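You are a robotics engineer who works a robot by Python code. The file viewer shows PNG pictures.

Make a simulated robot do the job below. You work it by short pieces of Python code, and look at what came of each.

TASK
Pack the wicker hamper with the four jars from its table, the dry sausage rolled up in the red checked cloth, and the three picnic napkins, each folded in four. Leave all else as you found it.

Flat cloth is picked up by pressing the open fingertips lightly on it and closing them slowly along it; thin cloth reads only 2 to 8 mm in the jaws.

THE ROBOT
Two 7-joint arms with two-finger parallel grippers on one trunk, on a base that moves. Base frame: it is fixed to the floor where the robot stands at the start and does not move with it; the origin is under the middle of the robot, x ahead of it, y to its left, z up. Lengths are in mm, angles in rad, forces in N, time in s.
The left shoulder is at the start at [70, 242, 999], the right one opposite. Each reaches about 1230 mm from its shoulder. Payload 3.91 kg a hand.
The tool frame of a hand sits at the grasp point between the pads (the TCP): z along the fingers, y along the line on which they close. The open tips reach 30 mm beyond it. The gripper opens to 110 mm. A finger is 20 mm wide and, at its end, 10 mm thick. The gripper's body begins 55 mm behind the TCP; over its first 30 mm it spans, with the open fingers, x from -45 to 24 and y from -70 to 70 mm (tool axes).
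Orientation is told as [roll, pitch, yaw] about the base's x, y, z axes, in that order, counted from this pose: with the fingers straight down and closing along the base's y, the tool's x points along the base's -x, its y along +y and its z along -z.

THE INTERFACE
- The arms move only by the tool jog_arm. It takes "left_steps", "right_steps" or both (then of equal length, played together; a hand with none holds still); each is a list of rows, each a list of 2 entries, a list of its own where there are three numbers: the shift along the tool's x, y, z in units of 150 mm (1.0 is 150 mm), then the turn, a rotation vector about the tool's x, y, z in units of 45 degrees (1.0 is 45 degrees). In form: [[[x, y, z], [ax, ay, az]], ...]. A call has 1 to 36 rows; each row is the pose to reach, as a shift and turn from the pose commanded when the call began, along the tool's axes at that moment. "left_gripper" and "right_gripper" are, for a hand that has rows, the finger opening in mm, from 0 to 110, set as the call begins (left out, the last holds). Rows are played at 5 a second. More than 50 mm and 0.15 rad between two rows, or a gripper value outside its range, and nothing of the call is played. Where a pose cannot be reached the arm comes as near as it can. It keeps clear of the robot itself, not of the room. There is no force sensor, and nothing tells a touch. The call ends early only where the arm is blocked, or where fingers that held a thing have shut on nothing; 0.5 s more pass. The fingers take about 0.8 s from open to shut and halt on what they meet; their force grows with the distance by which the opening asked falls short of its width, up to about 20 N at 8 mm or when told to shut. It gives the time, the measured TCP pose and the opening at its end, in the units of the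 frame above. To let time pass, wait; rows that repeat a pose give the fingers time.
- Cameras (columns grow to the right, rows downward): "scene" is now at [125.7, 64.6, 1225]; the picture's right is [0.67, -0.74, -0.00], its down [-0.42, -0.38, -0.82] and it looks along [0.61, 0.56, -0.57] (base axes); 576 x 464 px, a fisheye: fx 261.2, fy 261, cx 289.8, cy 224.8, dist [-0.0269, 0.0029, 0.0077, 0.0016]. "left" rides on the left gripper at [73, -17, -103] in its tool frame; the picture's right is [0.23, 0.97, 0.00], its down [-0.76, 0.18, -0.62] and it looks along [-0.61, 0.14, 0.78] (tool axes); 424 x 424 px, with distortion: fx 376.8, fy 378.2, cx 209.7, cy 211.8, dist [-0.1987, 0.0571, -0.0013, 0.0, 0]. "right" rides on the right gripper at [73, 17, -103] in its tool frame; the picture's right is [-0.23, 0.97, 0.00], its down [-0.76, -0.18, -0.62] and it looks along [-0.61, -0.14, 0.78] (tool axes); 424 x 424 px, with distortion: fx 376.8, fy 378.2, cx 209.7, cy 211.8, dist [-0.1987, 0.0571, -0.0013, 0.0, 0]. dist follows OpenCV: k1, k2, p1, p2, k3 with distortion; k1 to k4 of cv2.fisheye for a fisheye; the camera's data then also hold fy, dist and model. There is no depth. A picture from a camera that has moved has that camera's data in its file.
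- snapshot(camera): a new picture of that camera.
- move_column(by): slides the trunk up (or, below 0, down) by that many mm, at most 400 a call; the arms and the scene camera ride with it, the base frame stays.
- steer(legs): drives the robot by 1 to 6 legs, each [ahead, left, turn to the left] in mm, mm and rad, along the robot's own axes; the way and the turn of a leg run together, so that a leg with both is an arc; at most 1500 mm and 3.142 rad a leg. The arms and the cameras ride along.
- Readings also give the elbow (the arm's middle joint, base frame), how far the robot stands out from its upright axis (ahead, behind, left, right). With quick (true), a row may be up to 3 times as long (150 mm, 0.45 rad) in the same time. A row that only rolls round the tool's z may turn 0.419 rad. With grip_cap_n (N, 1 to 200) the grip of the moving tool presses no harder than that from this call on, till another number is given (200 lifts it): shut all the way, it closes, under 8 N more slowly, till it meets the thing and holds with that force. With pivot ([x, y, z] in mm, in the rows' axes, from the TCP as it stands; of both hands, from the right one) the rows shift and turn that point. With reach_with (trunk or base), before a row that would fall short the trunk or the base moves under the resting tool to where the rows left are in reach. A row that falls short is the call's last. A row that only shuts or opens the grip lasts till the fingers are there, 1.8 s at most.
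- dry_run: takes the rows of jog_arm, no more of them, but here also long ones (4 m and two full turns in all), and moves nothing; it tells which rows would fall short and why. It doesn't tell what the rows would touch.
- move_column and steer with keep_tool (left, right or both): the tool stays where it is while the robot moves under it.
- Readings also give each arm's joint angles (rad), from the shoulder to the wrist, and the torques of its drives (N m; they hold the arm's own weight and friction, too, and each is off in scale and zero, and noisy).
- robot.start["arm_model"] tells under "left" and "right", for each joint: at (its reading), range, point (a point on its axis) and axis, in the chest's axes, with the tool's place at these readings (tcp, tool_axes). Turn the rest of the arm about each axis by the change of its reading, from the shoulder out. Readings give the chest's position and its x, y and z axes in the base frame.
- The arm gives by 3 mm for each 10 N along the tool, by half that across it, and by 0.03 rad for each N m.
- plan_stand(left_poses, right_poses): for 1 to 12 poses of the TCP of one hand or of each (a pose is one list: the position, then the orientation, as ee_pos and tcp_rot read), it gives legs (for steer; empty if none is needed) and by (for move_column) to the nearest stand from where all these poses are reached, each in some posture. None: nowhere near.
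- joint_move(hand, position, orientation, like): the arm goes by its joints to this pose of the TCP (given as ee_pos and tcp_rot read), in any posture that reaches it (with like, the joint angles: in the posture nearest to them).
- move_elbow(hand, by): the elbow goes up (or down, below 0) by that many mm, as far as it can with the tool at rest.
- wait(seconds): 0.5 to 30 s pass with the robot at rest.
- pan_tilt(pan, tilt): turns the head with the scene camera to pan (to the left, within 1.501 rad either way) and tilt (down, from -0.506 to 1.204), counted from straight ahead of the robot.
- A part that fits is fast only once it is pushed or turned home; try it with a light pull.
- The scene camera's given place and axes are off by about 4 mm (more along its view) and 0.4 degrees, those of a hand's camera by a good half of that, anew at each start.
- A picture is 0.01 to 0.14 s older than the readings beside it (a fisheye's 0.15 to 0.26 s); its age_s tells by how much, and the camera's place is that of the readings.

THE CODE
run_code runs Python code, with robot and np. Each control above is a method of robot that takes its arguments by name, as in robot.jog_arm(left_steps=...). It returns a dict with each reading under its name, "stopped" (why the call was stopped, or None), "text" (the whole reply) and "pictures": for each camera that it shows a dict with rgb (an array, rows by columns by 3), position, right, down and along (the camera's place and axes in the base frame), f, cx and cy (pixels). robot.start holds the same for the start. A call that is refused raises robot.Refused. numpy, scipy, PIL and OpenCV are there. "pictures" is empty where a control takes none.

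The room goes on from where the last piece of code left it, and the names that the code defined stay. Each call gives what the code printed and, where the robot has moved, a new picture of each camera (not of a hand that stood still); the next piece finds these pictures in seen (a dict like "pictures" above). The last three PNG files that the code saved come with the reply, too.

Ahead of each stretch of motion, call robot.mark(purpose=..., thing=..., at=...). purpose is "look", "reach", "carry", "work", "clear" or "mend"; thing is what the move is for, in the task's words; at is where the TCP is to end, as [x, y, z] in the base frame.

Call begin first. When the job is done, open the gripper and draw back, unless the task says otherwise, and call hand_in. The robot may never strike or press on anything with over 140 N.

Request:
begin()

```text
The code runs in /workdir/runs/start0.
clock: 0.0
left_ee_pos: [541.1, 574.7, 986.5]
left_tcp_rot: [0.002, 0.0, -0.002]
left_gripper_width: 110.0
left_joint angles: [0.188, 1.649, 0.141, 2.07, 1.794, -1.815, 0.524]
left_joint torques: [14.66, 31.26, 15.17, -8.56, -0.14, 0.02, -0.15]
left_elbow: [97.0, 781.0, 1053.0]
right_ee_pos: [725.2, 5.5, 1054.0]
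right_tcp_rot: [-0.002, 0.002, 0.0]
right_gripper_width: 110.0
right_joint angles: [1.92, 0.478, -1.543, 1.721, -1.237, 1.703, -1.871]
right_joint torques: [53.9, -2.01, 5.91, -9.79, 0.18, -0.17, 0.91]
right_elbow: [536.0, -459.0, 1170.0]
trunk travel left (down, up): [-444.0, 496.0]
robot x, y, heading: [-2.0, -2.4, 0.004]
stands out: [780.0, 270.0, 870.0, 530.0]
chest position: [7.7, 3.5, 997.9]
chest axes: [[1.0, -0.0002, -0.0077], [0.0002, 1.0, -0.0035], [0.0077, 0.0035, 1.0]]
head pan, tilt: [0.738, 0.595]
at 0 s; pictures: scene, right, left
```

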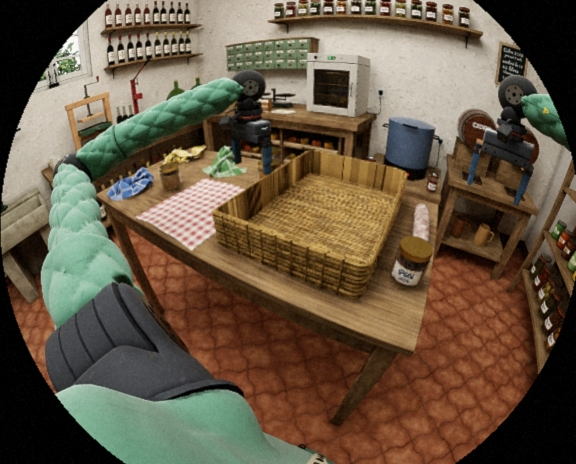

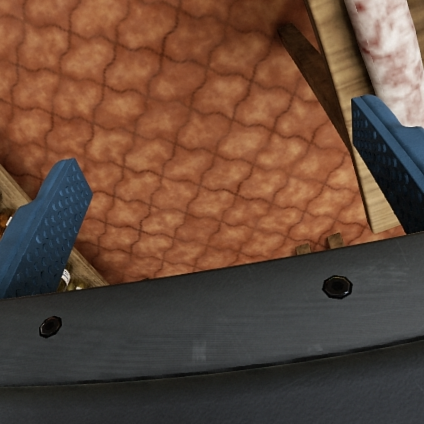

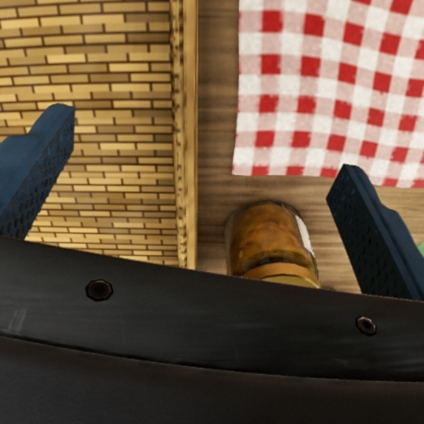

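```python
import numpy as np, cv2, json
from PIL import Image
s=robot.start
for k,v in s.items():
    if k not in('pictures','text'): print(k,v)
for c,p in s['pictures'].items():
    print(c,{k:v for k,v in p.items() if k!='rgb'})
def save(p,name,scale=3,crop=None):
    im=p['rgb'] if isinstance(p,dict) else p
    if crop: im=im[crop[1]:crop[3],crop[0]:crop[2]]
    im=cv2.resize(im,None,fx=scale,fy=scale,interpolation=cv2.INTER_CUBIC)
    Image.fromarray(im).save(name)
save(s['pictures']['scene'],'a.png',2.5)
save(s['pictures']['scene'],'b.png',4,(90,110,460,310))
print([m for m in dir(robot) if not m.startswith('_')])
```

```text
stopped None
clock 0.0
left_ee_pos [541.1, 574.7, 986.5]
left_tcp_rot [0.002, 0.0, -0.002]
left_gripper_width 110.0
left_joint angles [0.188, 1.649, 0.141, 2.07, 1.794, -1.815, 0.524]
left_joint torques [14.66, 31.26, 15.17, -8.56, -0.14, 0.02, -0.15]
left_elbow [97.0, 781.0, 1053.0]
right_ee_pos [725.2, 5.5, 1054.0]
right_tcp_rot [-0.002, 0.002, 0.0]
right_gripper_width 110.0
right_joint angles [1.92, 0.478, -1.543, 1.721, -1.237, 1.703, -1.871]
right_joint torques [53.9, -2.01, 5.91, -9.79, 0.18, -0.17, 0.91]
right_elbow [536.0, -459.0, 1170.0]
trunk travel left (down, up) [-444.0, 496.0]
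robot x, y, heading [-2.0, -2.4, 0.004]
stands out [780.0, 270.0, 870.0, 530.0]
chest position [7.7, 3.5, 997.9]
chest axes [[1.0, -0.0002, -0.0077], [0.0002, 1.0, -0.0035], [0.0077, 0.0035, 1.0]]
head pan, tilt [0.738, 0.595]
arm_model {'left': {'at': [0.1878, 1.65003, 0.14067, 2.06996, 1.79437, -1.81497, 0.52377], 'range': [[-1.15192, 2.96706], [-0.40143, 2.56563], [-2.56563, 2.56563], [0.03491, 2.51327], [-2.86234, 2.86234], [-2.00713, 2.00713], [-3.00197, 3.00197]], 'point': [[62.3, 152.3, 1.8], [62.3, 239.0, 2.1], [59.8, 400.6, 15.2], [89.0, 777.5, 58.2], [238.9, 731.8, 106.6], [522.7, 566.2, 191.6], [523.6, 566.6, 136.6]], 'axis': [[0.0, -1.0, -0.0035], [0.981, -0.0007, 0.1942], [0.0154, -0.9966, -0.0811], [0.3292, 0.0816, -0.9407], [-0.8363, 0.4878, -0.2503], [-0.5006, -0.8656, -0.0146], [-0.015, -0.0082, 0.9999]], 'slides': [False, False, False, False, False, False, False], 'tcp': [525.6, 567.8, 1.6], 'tool_axes': [[-0.9999, 0.0007, -0.015], [0.0006, 1.0, 0.0082], [0.015, 0.0082, -0.9999]]}, 'right': {'at': [1.92073, 0.47909, -1.5427, 1.72159, -1.23796, 1.70431, -1.87187], 'range': [[-1.15192, 2.96706], [-0.40143, 2.56563], [-2.56563, 2.56563], [0.03491, 2.51327], [-2.86234, 2.86234], [-2.00713, 2.00713], [-3.00197, 3.00197]], 'point': [[62.3, -159.4, 0.7], [62.3, -246.0, 0.3], [197.2, -321.0, 50.5], [527.5, -463.0, 174.5], [607.0, -323.9, 209.7], [706.2, -2.9, 257.9], [706.9, -2.6, 202.9]], 'axis': [[0.0, -1.0, -0.0035], [0.35, 0.0033, -0.9367], [0.8313, -0.462, 0.309], [-0.362, -0.0282, 0.9317], [0.2921, 0.9458, 0.1422], [-0.9549, 0.2966, -0.0114], [0.0136, 0.0054, -0.9999]], 'slides': [False, False, False, False, False, False, False], 'tcp': [708.8, -1.8, 67.9], 'tool_axes': [[-0.9999, 0.0002, -0.0136], [0.0001, 1.0, 0.0054], [0.0136, 0.0054, -0.9999]]}}
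scene {'position': array([ 125.7,   64.6, 1225. ]), 'right': array([ 0.6735, -0.7392, -0.0026]), 'down': array([-0.4211, -0.3808, -0.8232]), 'along': array([ 0.6076,  0.5555, -0.5677]), 'f': 261.2, 'cx': 289.8, 'cy': 224.8, 'fy': 261.0, 'dist': array([-0.0269,  0.0029,  0.0077,  0.0016]), 'model': 'fisheye', 'age_s': 0.207}
right {'position': array([ 653.1,   21.5, 1157.3]), 'right': array([ 0.2281,  0.9736, -0.0031]), 'down': array([ 0.7623, -0.1767,  0.6227]), 'along': array([ 0.6058, -0.1444, -0.7824]), 'f': 376.8, 'cx': 209.7, 'cy': 211.8, 'fy': 378.2, 'dist': array([-0.1987,  0.0571, -0.0013,  0.    ,  0.    ]), 'model': 'radial', 'age_s': 0.039}
left {'position': array([ 468.5,  557.3, 1088.6]), 'right': array([-2.255e-01,  9.742e-01, -2.000e-04]), 'down': array([0.7617, 0.1764, 0.6234]), 'along': array([ 0.6074,  0.1405, -0.782 ]), 'f': 376.8, 'cx': 209.7, 'cy': 211.8, 'fy': 378.2, 'dist': array([-0.1987,  0.0571, -0.0013,  0.    ,  0.    ]), 'model': 'radial', 'age_s': 0.029}
['Refused', 'start']
at 0 s; pictures: a.png, b.png
```

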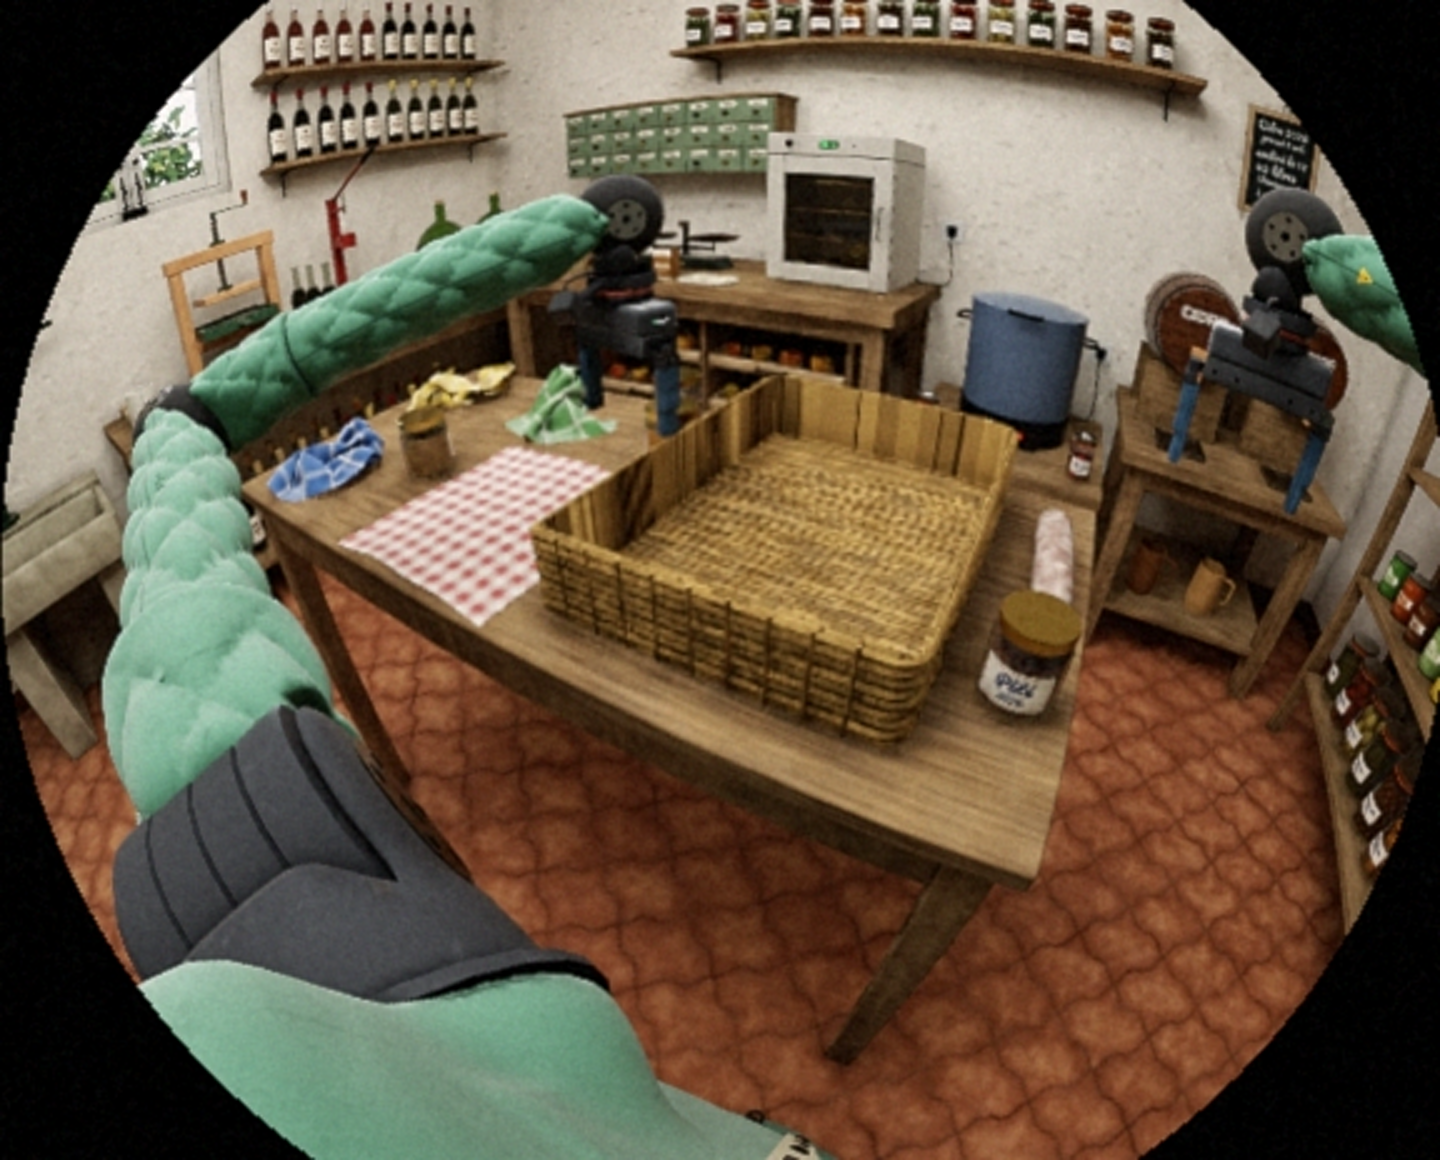

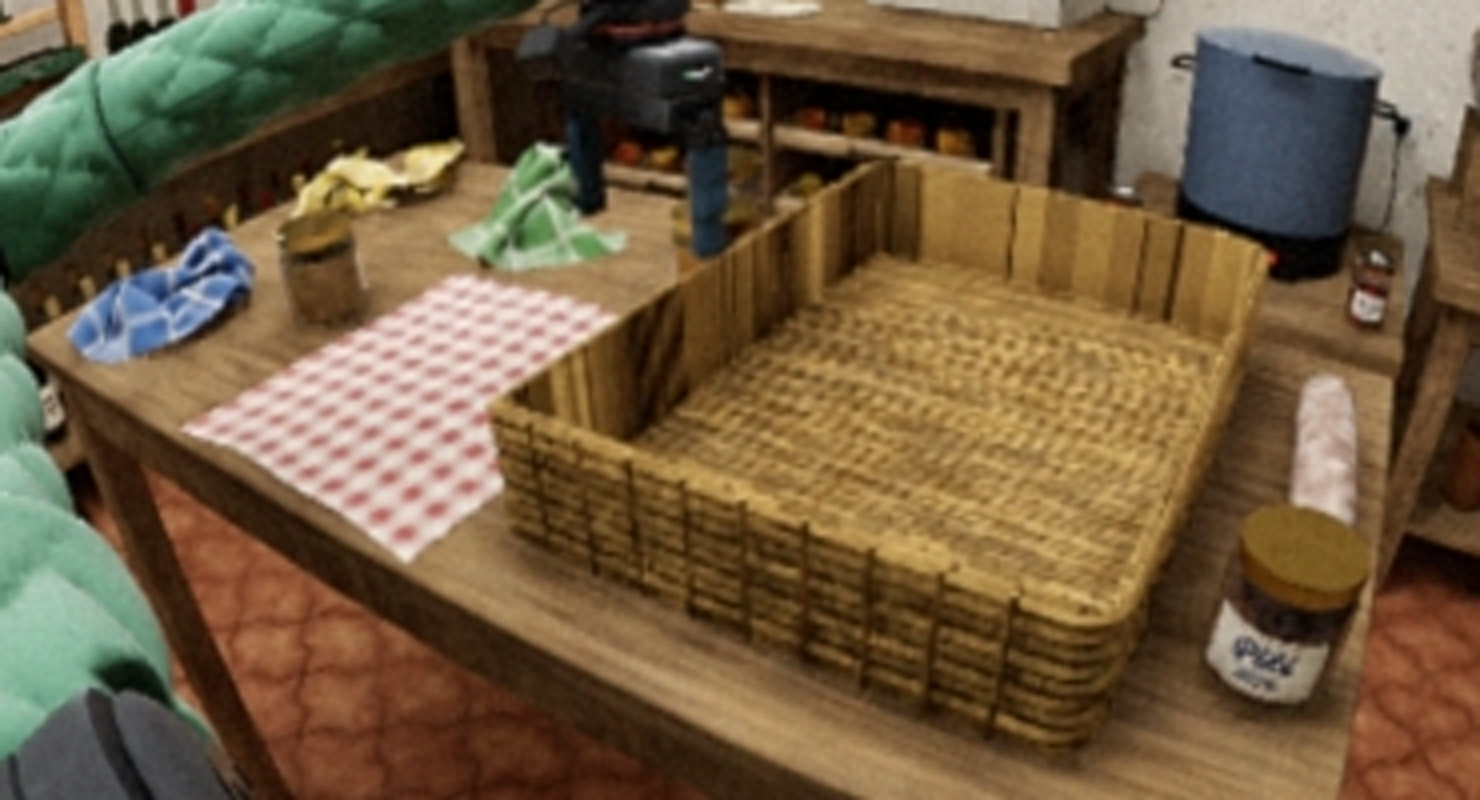

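```python
from scipy.spatial.transform import Rotation as Rot
def Kof(p): return np.array([[p['f'],0,p['cx']],[0,p.get('fy',p['f']),p['cy']],[0,0,1.]])
def Rof(p): return np.array([p['right'],p['down'],p['along']],float).T
def ray(p,uv):
    uv=np.array(uv,float).reshape(-1,1,2)
    if p['model']=='fisheye':
        n=cv2.fisheye.undistortPoints(uv,Kof(p),np.array(p['dist'],float))
    else:
        n=cv2.undistortPointsIter(uv,Kof(p),np.array(p['dist'],float),None,None,(3,50,1e-8))
    n=n.reshape(-1,2); d=np.c_[n,np.ones(len(n))]@Rof(p).T
    return d/np.linalg.norm(d,axis=1,keepdims=True)
def onz(p,uv,z):
    d=ray(p,uv); o=np.array(p['position'],float)
    r=o+d*((z-o[2])/d[:,2:3])
    return r[0] if np.ndim(uv)==1 else r
def proj(p,X):
    X=np.array(X,float); one=X.ndim==1; X=X.reshape(-1,3)
    c=(X-p['position'])@Rof(p)
    k=np.array(p['dist'],float)
    if p['model']=='fisheye':
        r=np.hypot(c[:,0],c[:,1])+1e-9; t=np.arctan2(r,c[:,2])
        td=t*(1+k[0]*t**2+k[1]*t**4+k[2]*t**6+k[3]*t**8)
        x=td*c[:,0]/r; y=td*c[:,1]/r; bad=t>1.5
    else:
        z=np.maximum(c[:,2],1e-6); a=c[:,0]/z; b=c[:,1]/z; r2=a*a+b*b
        f=1+k[0]*r2+k[1]*r2**2+k[4]*r2**3
        x=a*f+2*k[2]*a*b+k[3]*(r2+2*a*a); y=b*f+k[2]*(r2+2*b*b)+2*k[3]*a*b; bad=(c[:,2]<1)|(r2>1.5)
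    uv=np.c_[p['f']*x+p['cx'],p.get('fy',p['f'])*y+p['cy']]
    uv[bad]=-1000
    return uv[0] if one else uv
def tri(*obs):
    A=np.zeros((3,3));b=np.zeros(3);L=[]
    for p,uv in obs:
        d=ray(p,uv)[0];M=np.eye(3)-np.outer(d,d);A+=M;b+=M@p['position'];L.append((M,np.array(p['position'])))
    X=np.linalg.solve(A,b)
    return X.round(1),[round(float(np.linalg.norm(M@(X-o))),1) for M,o in L]
def top(p,z,xr,yr,res=1.0,name=None,grid=50,marks=()):
    # picture: up = +x, left = +y
    xs=np.arange(xr[1],xr[0],-res); ys=np.arange(yr[1],yr[0],-res)
    YY,XX=np.meshgrid(ys,xs)
    uv=proj(p,np.c_[XX.ravel(),YY.ravel(),np.full(XX.size,z)]).astype(np.float32)
    im=cv2.remap(p['rgb'],uv[:,0].reshape(XX.shape),uv[:,1].reshape(XX.shape),cv2.INTER_CUBIC)
    raw=im.copy()
    if grid:
        ov=im.copy()
        for x in range(int(np.ceil(xr[0]/grid))*grid,int(xr[1])+1,grid):
            r=int(round((xr[1]-x)/res)); cv2.line(ov,(0,r),(im.shape[1],r),(0,255,255),1)
        for y in range(int(np.ceil(yr[0]/grid))*grid,int(yr[1])+1,grid):
            c=int(round((yr[1]-y)/res)); cv2.line(ov,(c,0),(c,im.shape[0]),(0,255,255),1)
        im=cv2.addWeighted(im,0.72,ov,0.28,0)
        for x in range(int(np.ceil(xr[0]/grid))*grid,int(xr[1])+1,grid):
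            r=int(round((xr[1]-x)/res)); cv2.putText(im,str(x),(2,r-2),0,0.4,(255,255,255),1)
        for y in range(int(np.ceil(yr[0]/grid))*grid,int(yr[1])+1,grid):
            c=int(round((yr[1]-y)/res)); cv2.putText(im,str(y),(c+2,12),0,0.4,(255,255,255),1)
    for m in marks:
        cv2.drawMarker(im,(int(round((yr[1]-m[1])/res)),int(round((xr[1]-m[0])/res))),(255,0,255),cv2.MARKER_CROSS,12,1)
    if name: Image.fromarray(im).save(name)
    return im
P0=s['pictures']
print(tri((P0['scene'],(438.2,204.5)),(P0['right'],(373,232))))
print(tri((P0['scene'],(243.7,189.2)),(P0['left'],(232,175))))
save(P0['left'],'a.png',2.5); save(P0['right'],'b.png',2.5)
```

```text
(array([984.8, 150.1, 828.5]), [3.4, 3.4])
(array([553. , 604.4, 901.6]), [28.0, 28.0])
at 0 s; pictures: a.png, b.png
```

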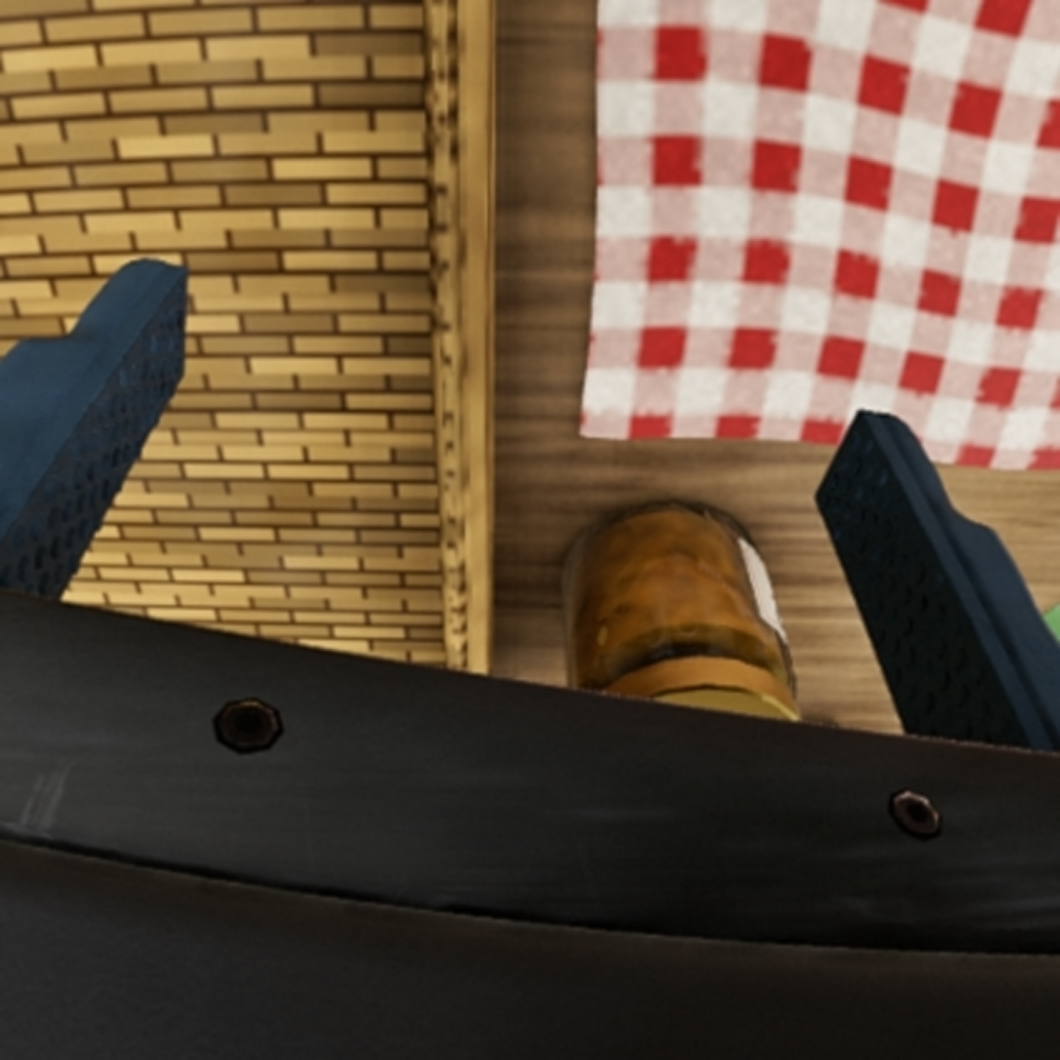

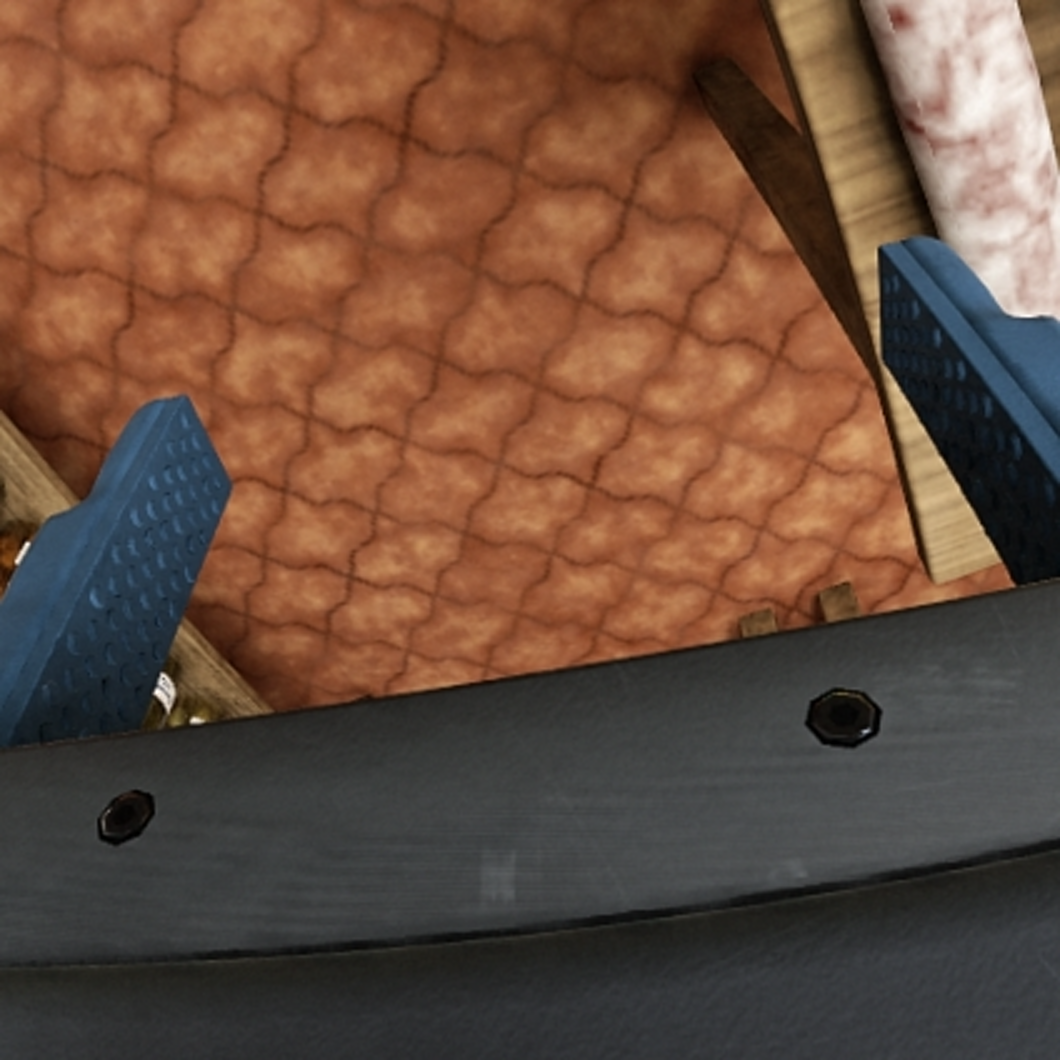

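```python
Z=830
top(P0['scene'],Z,(300,1200),(0,1500),1.0,'a.png',100)
a=top(P0['scene'],Z,(400,850),(500,900),0.6,None,50); b=top(P0['left'],Z,(400,850),(500,900),0.6,None,50)
Image.fromarray(np.hstack([a,b])).save('b.png')
a=top(P0['scene'],Z,(600,1050),(50,350),0.6,None,50); b=top(P0['right'],Z,(600,1050),(50,350),0.6,None,50)
Image.fromarray(np.hstack([a,b])).save('c.png')
```

```text
at 0 s; pictures: a.png, b.png, c.png
```

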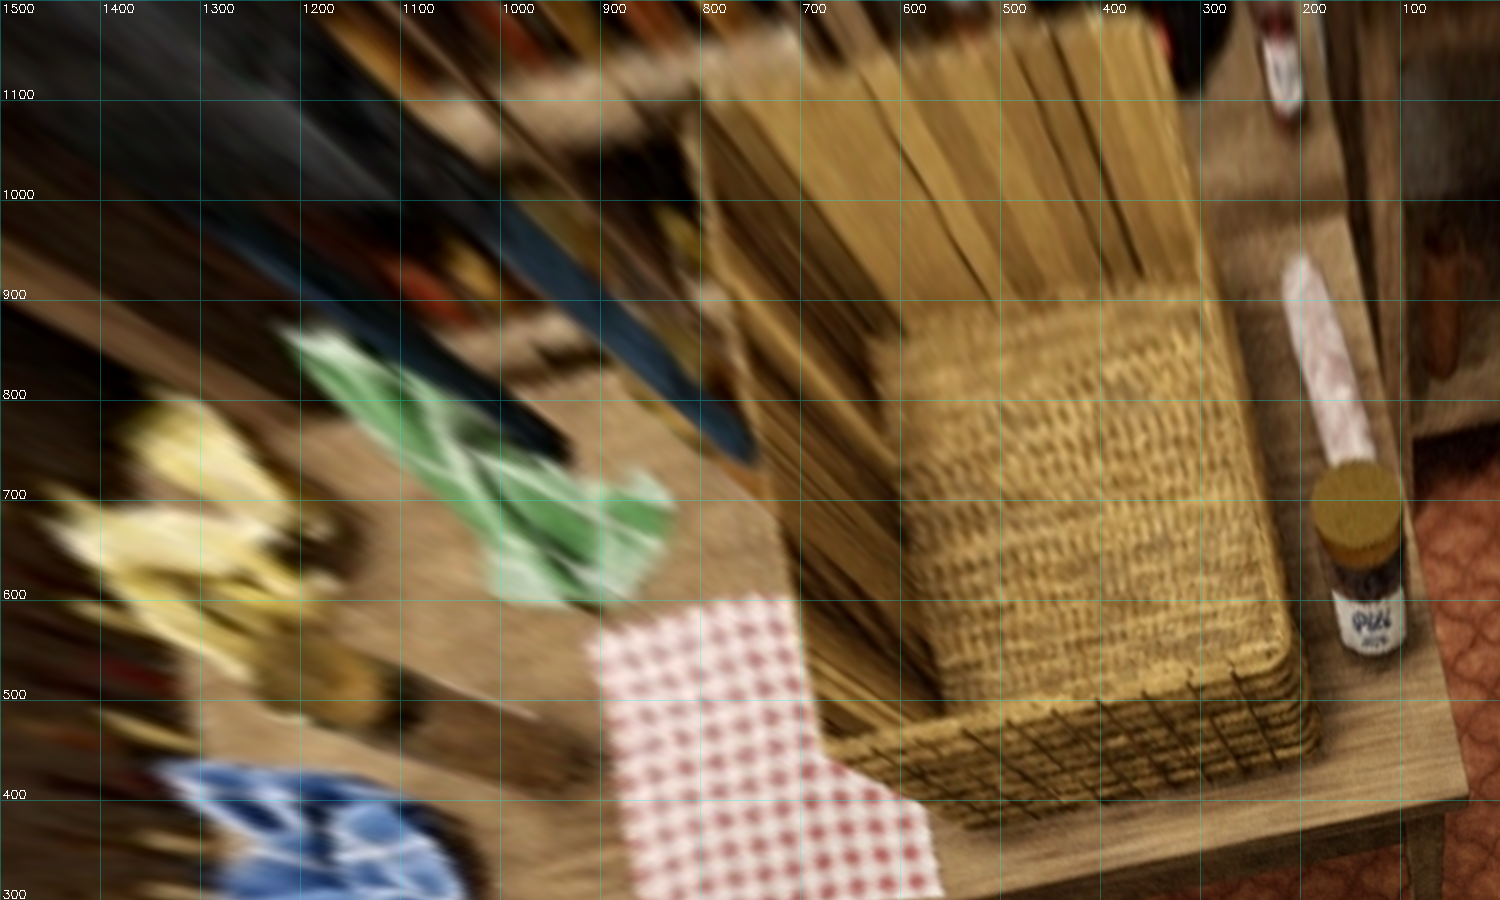

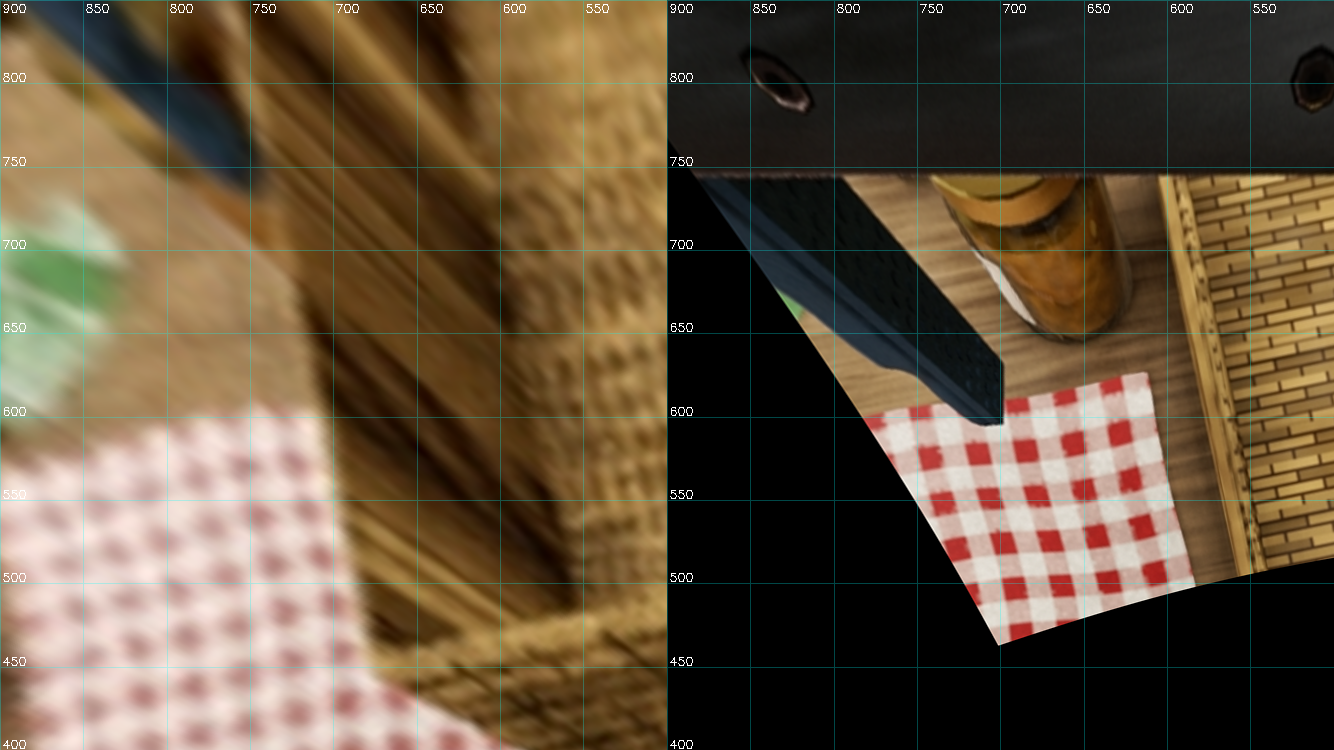

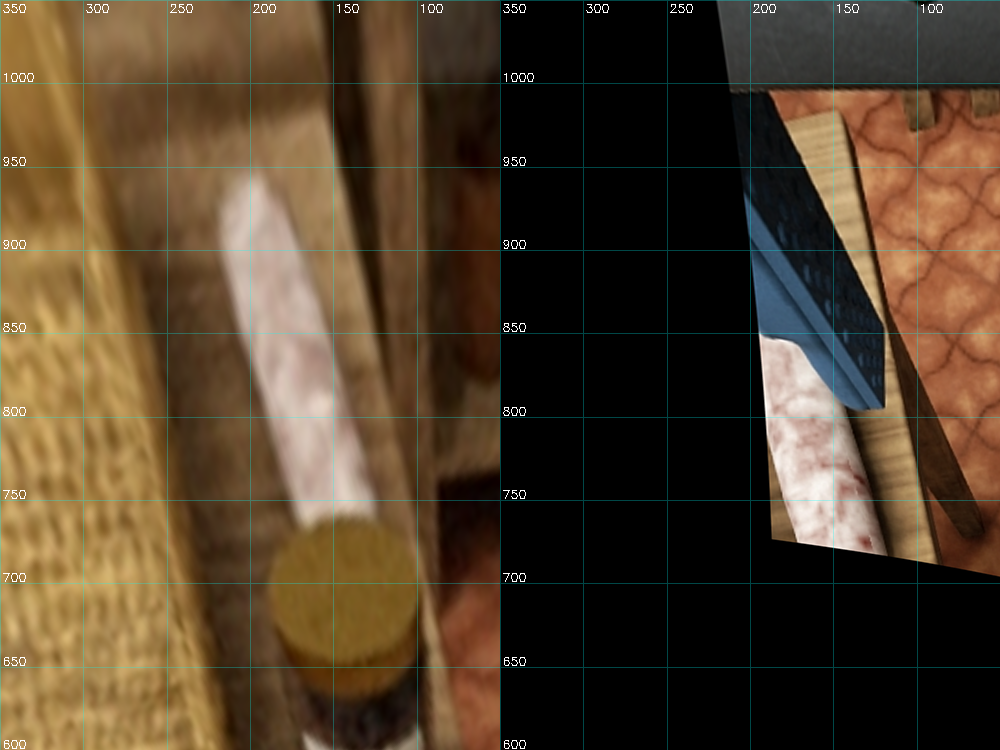

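```python
robot.mark(purpose="look",thing="table with hamper, jars and napkins",at=[541,575,1286])
r=robot.move_column(by=300)
print(r['text'])
P1=robot.snapshot(camera='scene')['pictures']['scene']
save(P1,'a.png',2.5)
```

```text
clock: 4.3
left_ee_pos: [542.2, 575.1, 1286.0]
left_tcp_rot: [0.0, 0.002, -0.002]
left_gripper_width: 110.0
left_joint angles: [0.197, 1.642, 0.138, 2.073, 1.792, -1.824, 0.527]
left_joint torques: [15.36, 30.25, 14.82, -8.45, -0.19, -0.17, -0.17]
left_elbow: [98.0, 781.0, 1349.0]
right_ee_pos: [726.0, 6.4, 1353.6]
right_tcp_rot: [-0.003, 0.004, 0.0]
right_gripper_width: 110.0
right_joint angles: [1.922, 0.48, -1.541, 1.726, -1.236, 1.707, -1.869]
right_joint torques: [54.49, -1.6, 5.87, -9.32, 0.25, -0.19, 0.91]
right_elbow: [536.0, -460.0, 1469.0]
trunk travel left (down, up): [-744.0, 196.0]
robot x, y, heading: [-2.0, -2.4, 0.004]
stands out: [780.0, 270.0, 870.0, 530.0]
chest position: [10.5, 4.9, 1297.3]
chest axes: [[1.0, -0.0002, -0.0081], [0.0002, 1.0, -0.0037], [0.0081, 0.0037, 1.0]]
head pan, tilt: [0.738, 0.595]
at 4 s; pictures: scene, right, left, a.png
```

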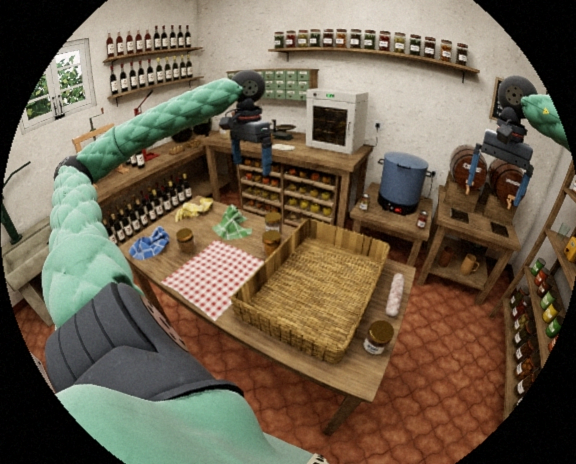

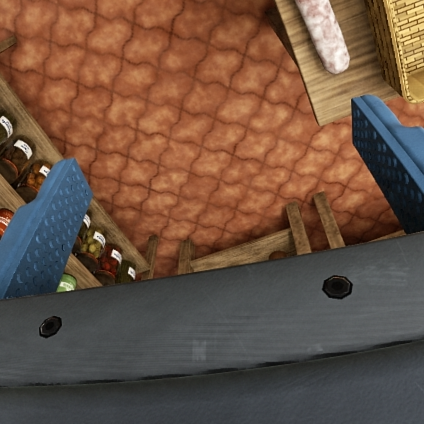

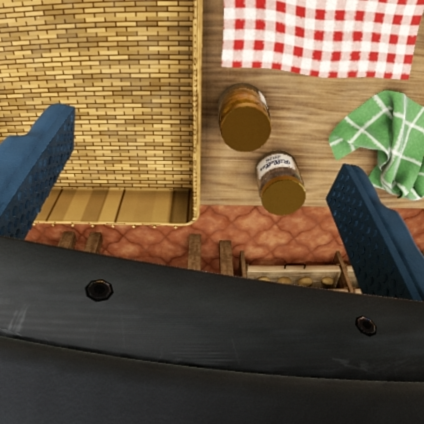

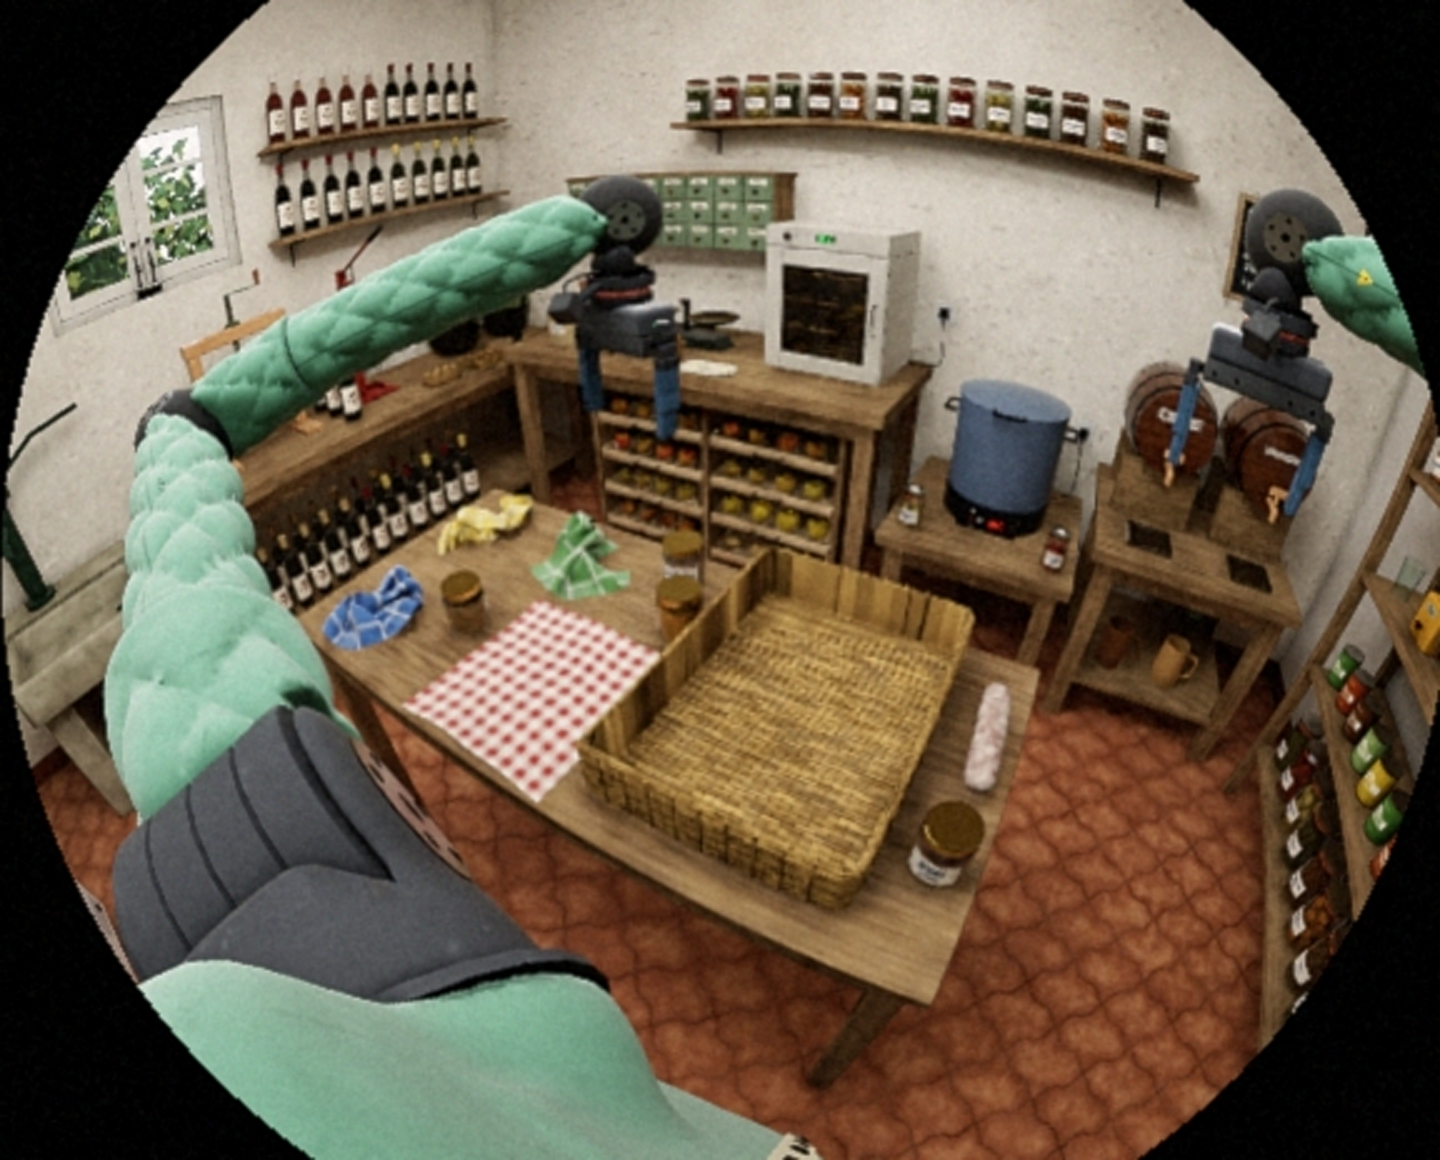

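```python
P1=dict(seen)
S0,S1=P0['scene'],P1['scene']
def t2(a,b,k=2.5): return tri((S0,((a[0]+.5)/k-.5,(a[1]+.5)/k-.5)),(S1,((b[0]+.5)/k-.5,(b[1]+.5)/k-.5)))
print('table near right',t2((1030,880),(931,1000)))
print('cloth near right',t2((478,626),(537,801)))
print('cloth near left',t2((338,542),(404,704)))
print('cloth far left',t2((517,447),(540,601)))
print('pate lid',t2((1040,617),(952,826)))
print('hamper far right top',t2((1018,432),(973,612)))
print('hamper far left top',t2((781,375),(764,548)))
print('hamper near left top',t2((531,528),(578,743)))
print('sink corner',t2((95,475),(125,545)))
print('sink leg',t2((88,752),(128,812)))
print('press',t2((165,265),(182,350)))
print('table corner far right',tri((P0['right'],(373,232)),(P1['right'],(319.5,125))))
print('cloth corner',tri((P0['left'],(232,174.5)),(P1['left'],(220.5,66))))
top(S1,Z,(100,1100),(-50,1400),1.0,'a.png',100)
top(P1['left'],Z,(550,1000),(350,1000),0.6,'b.png',50)
top(S1,0,(-600,1600),(-400,2600),2.5,'c.png',200)
```

```text
table near right (array([428.2,  31.5, 795.2]), [0.6, 0.6])
cloth near right (array([307.5, 564.5, 824.3]), [0.8, 0.8])
cloth near left (array([248.3, 854.7, 830.5]), [2.1, 2.1])
cloth far left (array([568.2, 913.1, 824.8]), [3.8, 3.8])
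pate lid (array([566.8, 127.7, 917.8]), [1.1, 1.1])
hamper far right top (array([929.2, 281. , 922.6]), [1.6, 1.6])
hamper far left top (array([841.6, 620.1, 931.6]), [8.2, 8.2])
hamper near left top (array([370.9, 528.4, 923.9]), [0.7, 0.7])
sink corner (array([-347.1, 2669.6,  642.7]), [1.6, 1.6])
sink leg (array([-781.5, 2126.2,  -39.8]), [14.9, 14.9])
press (array([ 133.6, 2497.8, 1252.2]), [2.2, 2.2])
table corner far right (array([991.9, 150.4, 819.4]), [0.5, 0.5])
cloth corner (array([632.2, 613.1, 823.1]), [1.2, 1.2])
at 4 s; pictures: a.png, b.png, c.png
```

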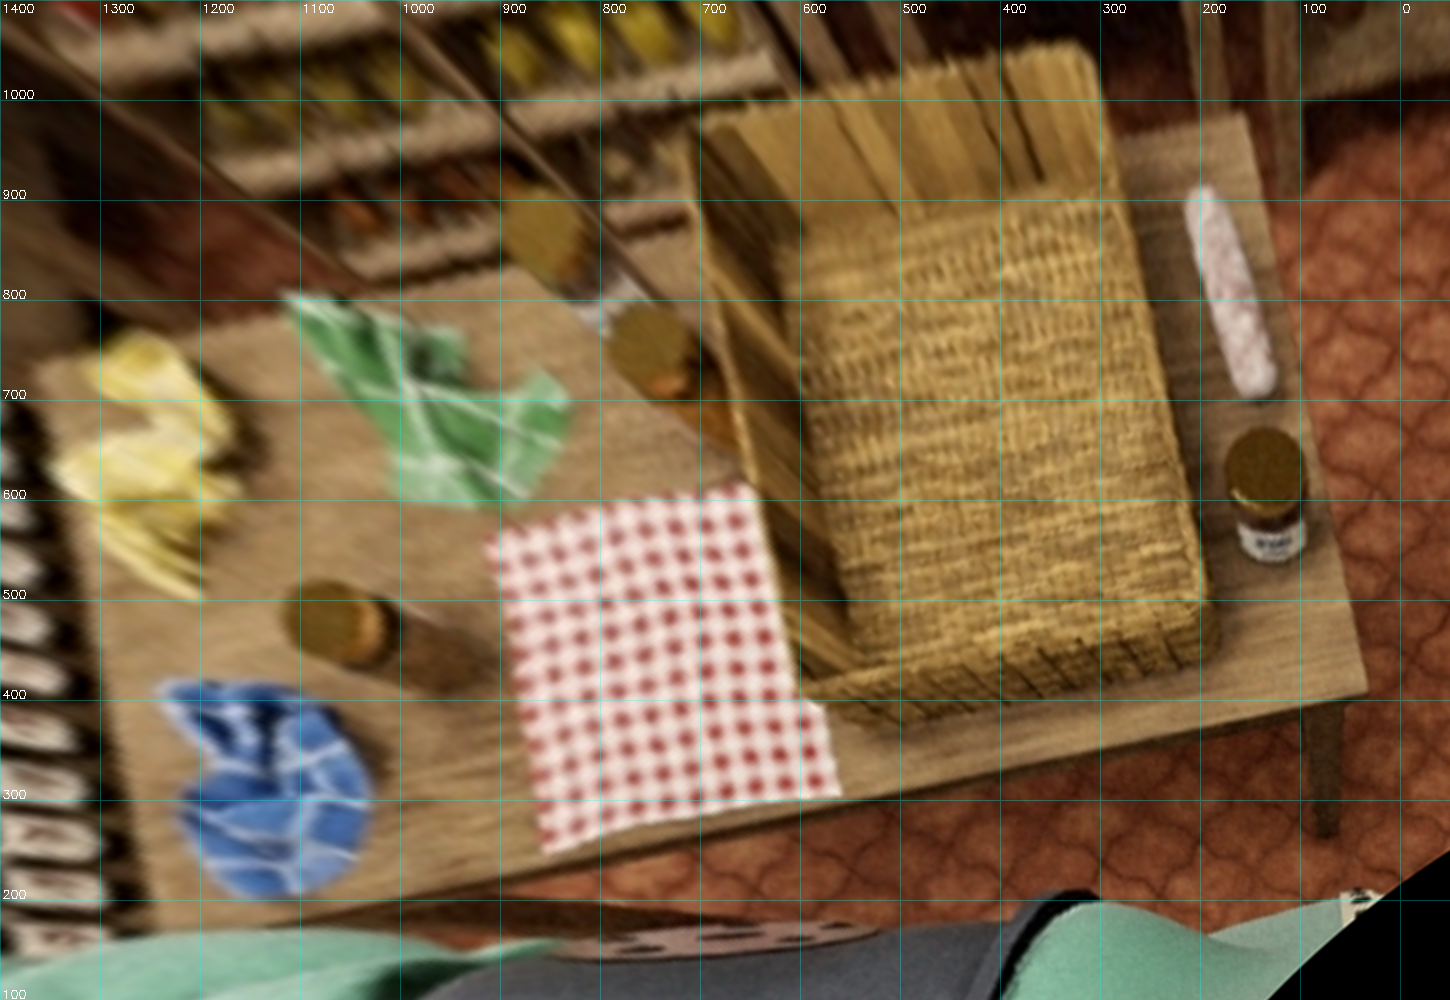

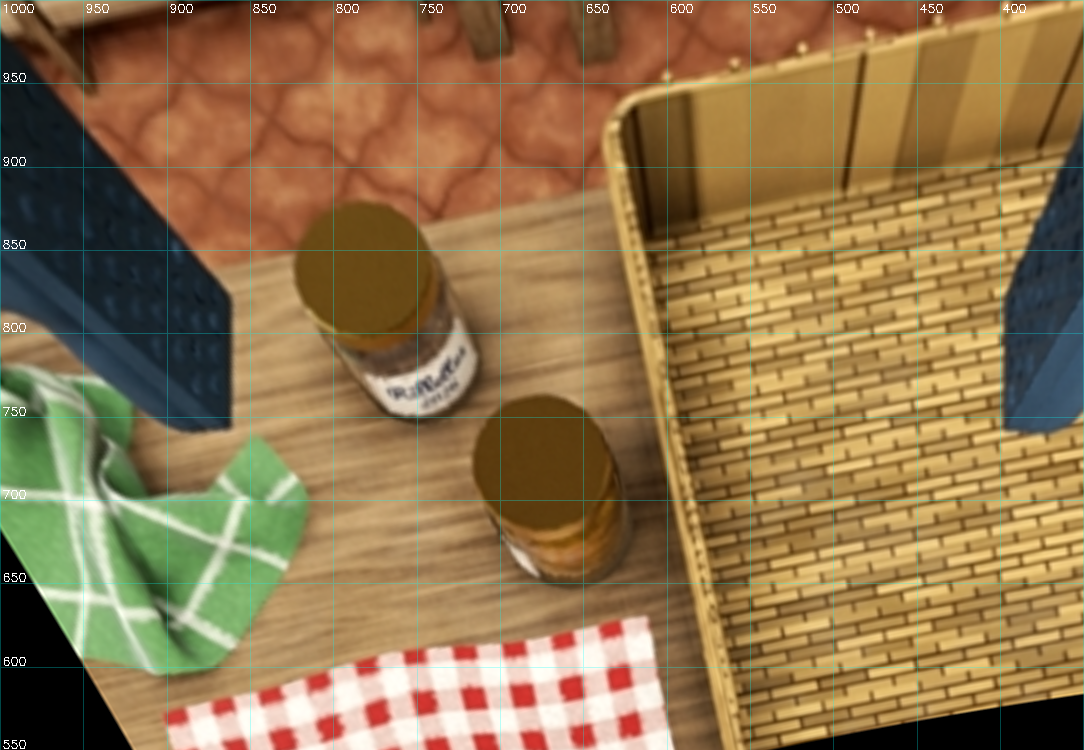

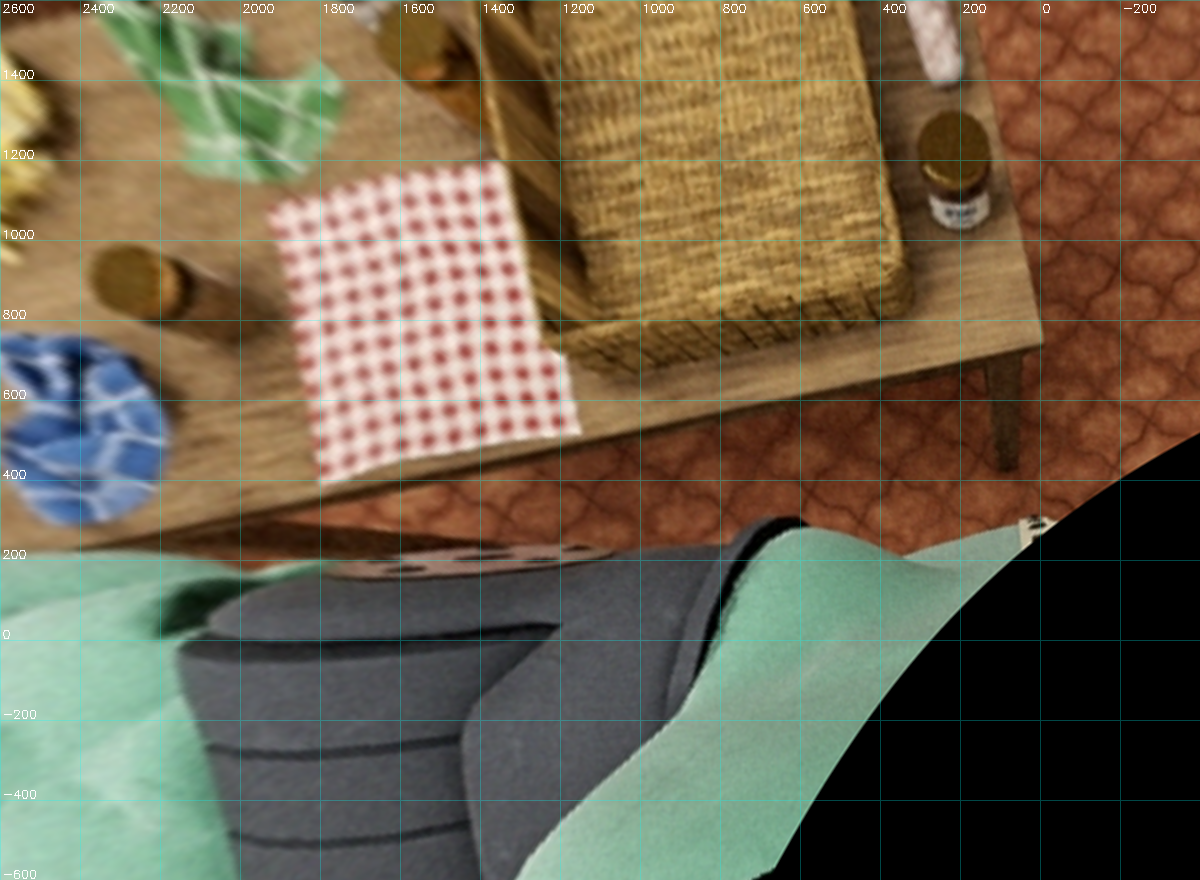

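```python
robot.mark(purpose="reach",thing="jars, sausage and napkins on the table",at=[585,810,1354])
r=robot.steer(legs=[[-63,680,0.186]])
print(r['stopped'])
r=robot.pan_tilt(pan=0.0,tilt=0.9)
print(r['text'])
S=robot.snapshot(camera='scene')['pictures']['scene']
save(S,'a.png',2.5)
```

```text
None
clock: 10.7
left_ee_pos: [301.9, 1331.3, 1286.6]
left_tcp_rot: [0.0, 0.002, 0.183]
left_gripper_width: 110.0
left_joint angles: [0.201, 1.641, 0.136, 2.073, 1.792, -1.826, 0.529]
left_joint torques: [14.66, 30.81, 14.92, -8.03, -0.1, 0.0, -0.12]
left_elbow: [-172.0, 1453.0, 1348.0]
right_ee_pos: [587.0, 805.7, 1353.9]
right_tcp_rot: [-0.004, 0.003, 0.185]
right_gripper_width: 110.0
right_joint angles: [1.922, 0.482, -1.541, 1.726, -1.236, 1.707, -1.868]
right_joint torques: [53.97, -1.84, 5.61, -9.24, 0.19, -0.18, 0.86]
right_elbow: [487.0, 313.0, 1470.0]
trunk travel left (down, up): [-743.0, 197.0]
robot x, y, heading: [-123.6, 666.2, 0.182]
stands out: [780.0, 270.0, 870.0, 530.0]
chest position: [-115.6, 673.2, 1297.4]
chest axes: [[0.983, 0.1835, -0.0078], [-0.1835, 0.983, -0.0037], [0.007, 0.0051, 1.0]]
head pan, tilt: [-0.002, 0.901]
at 11 s; pictures: scene, right, left, a.png
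```

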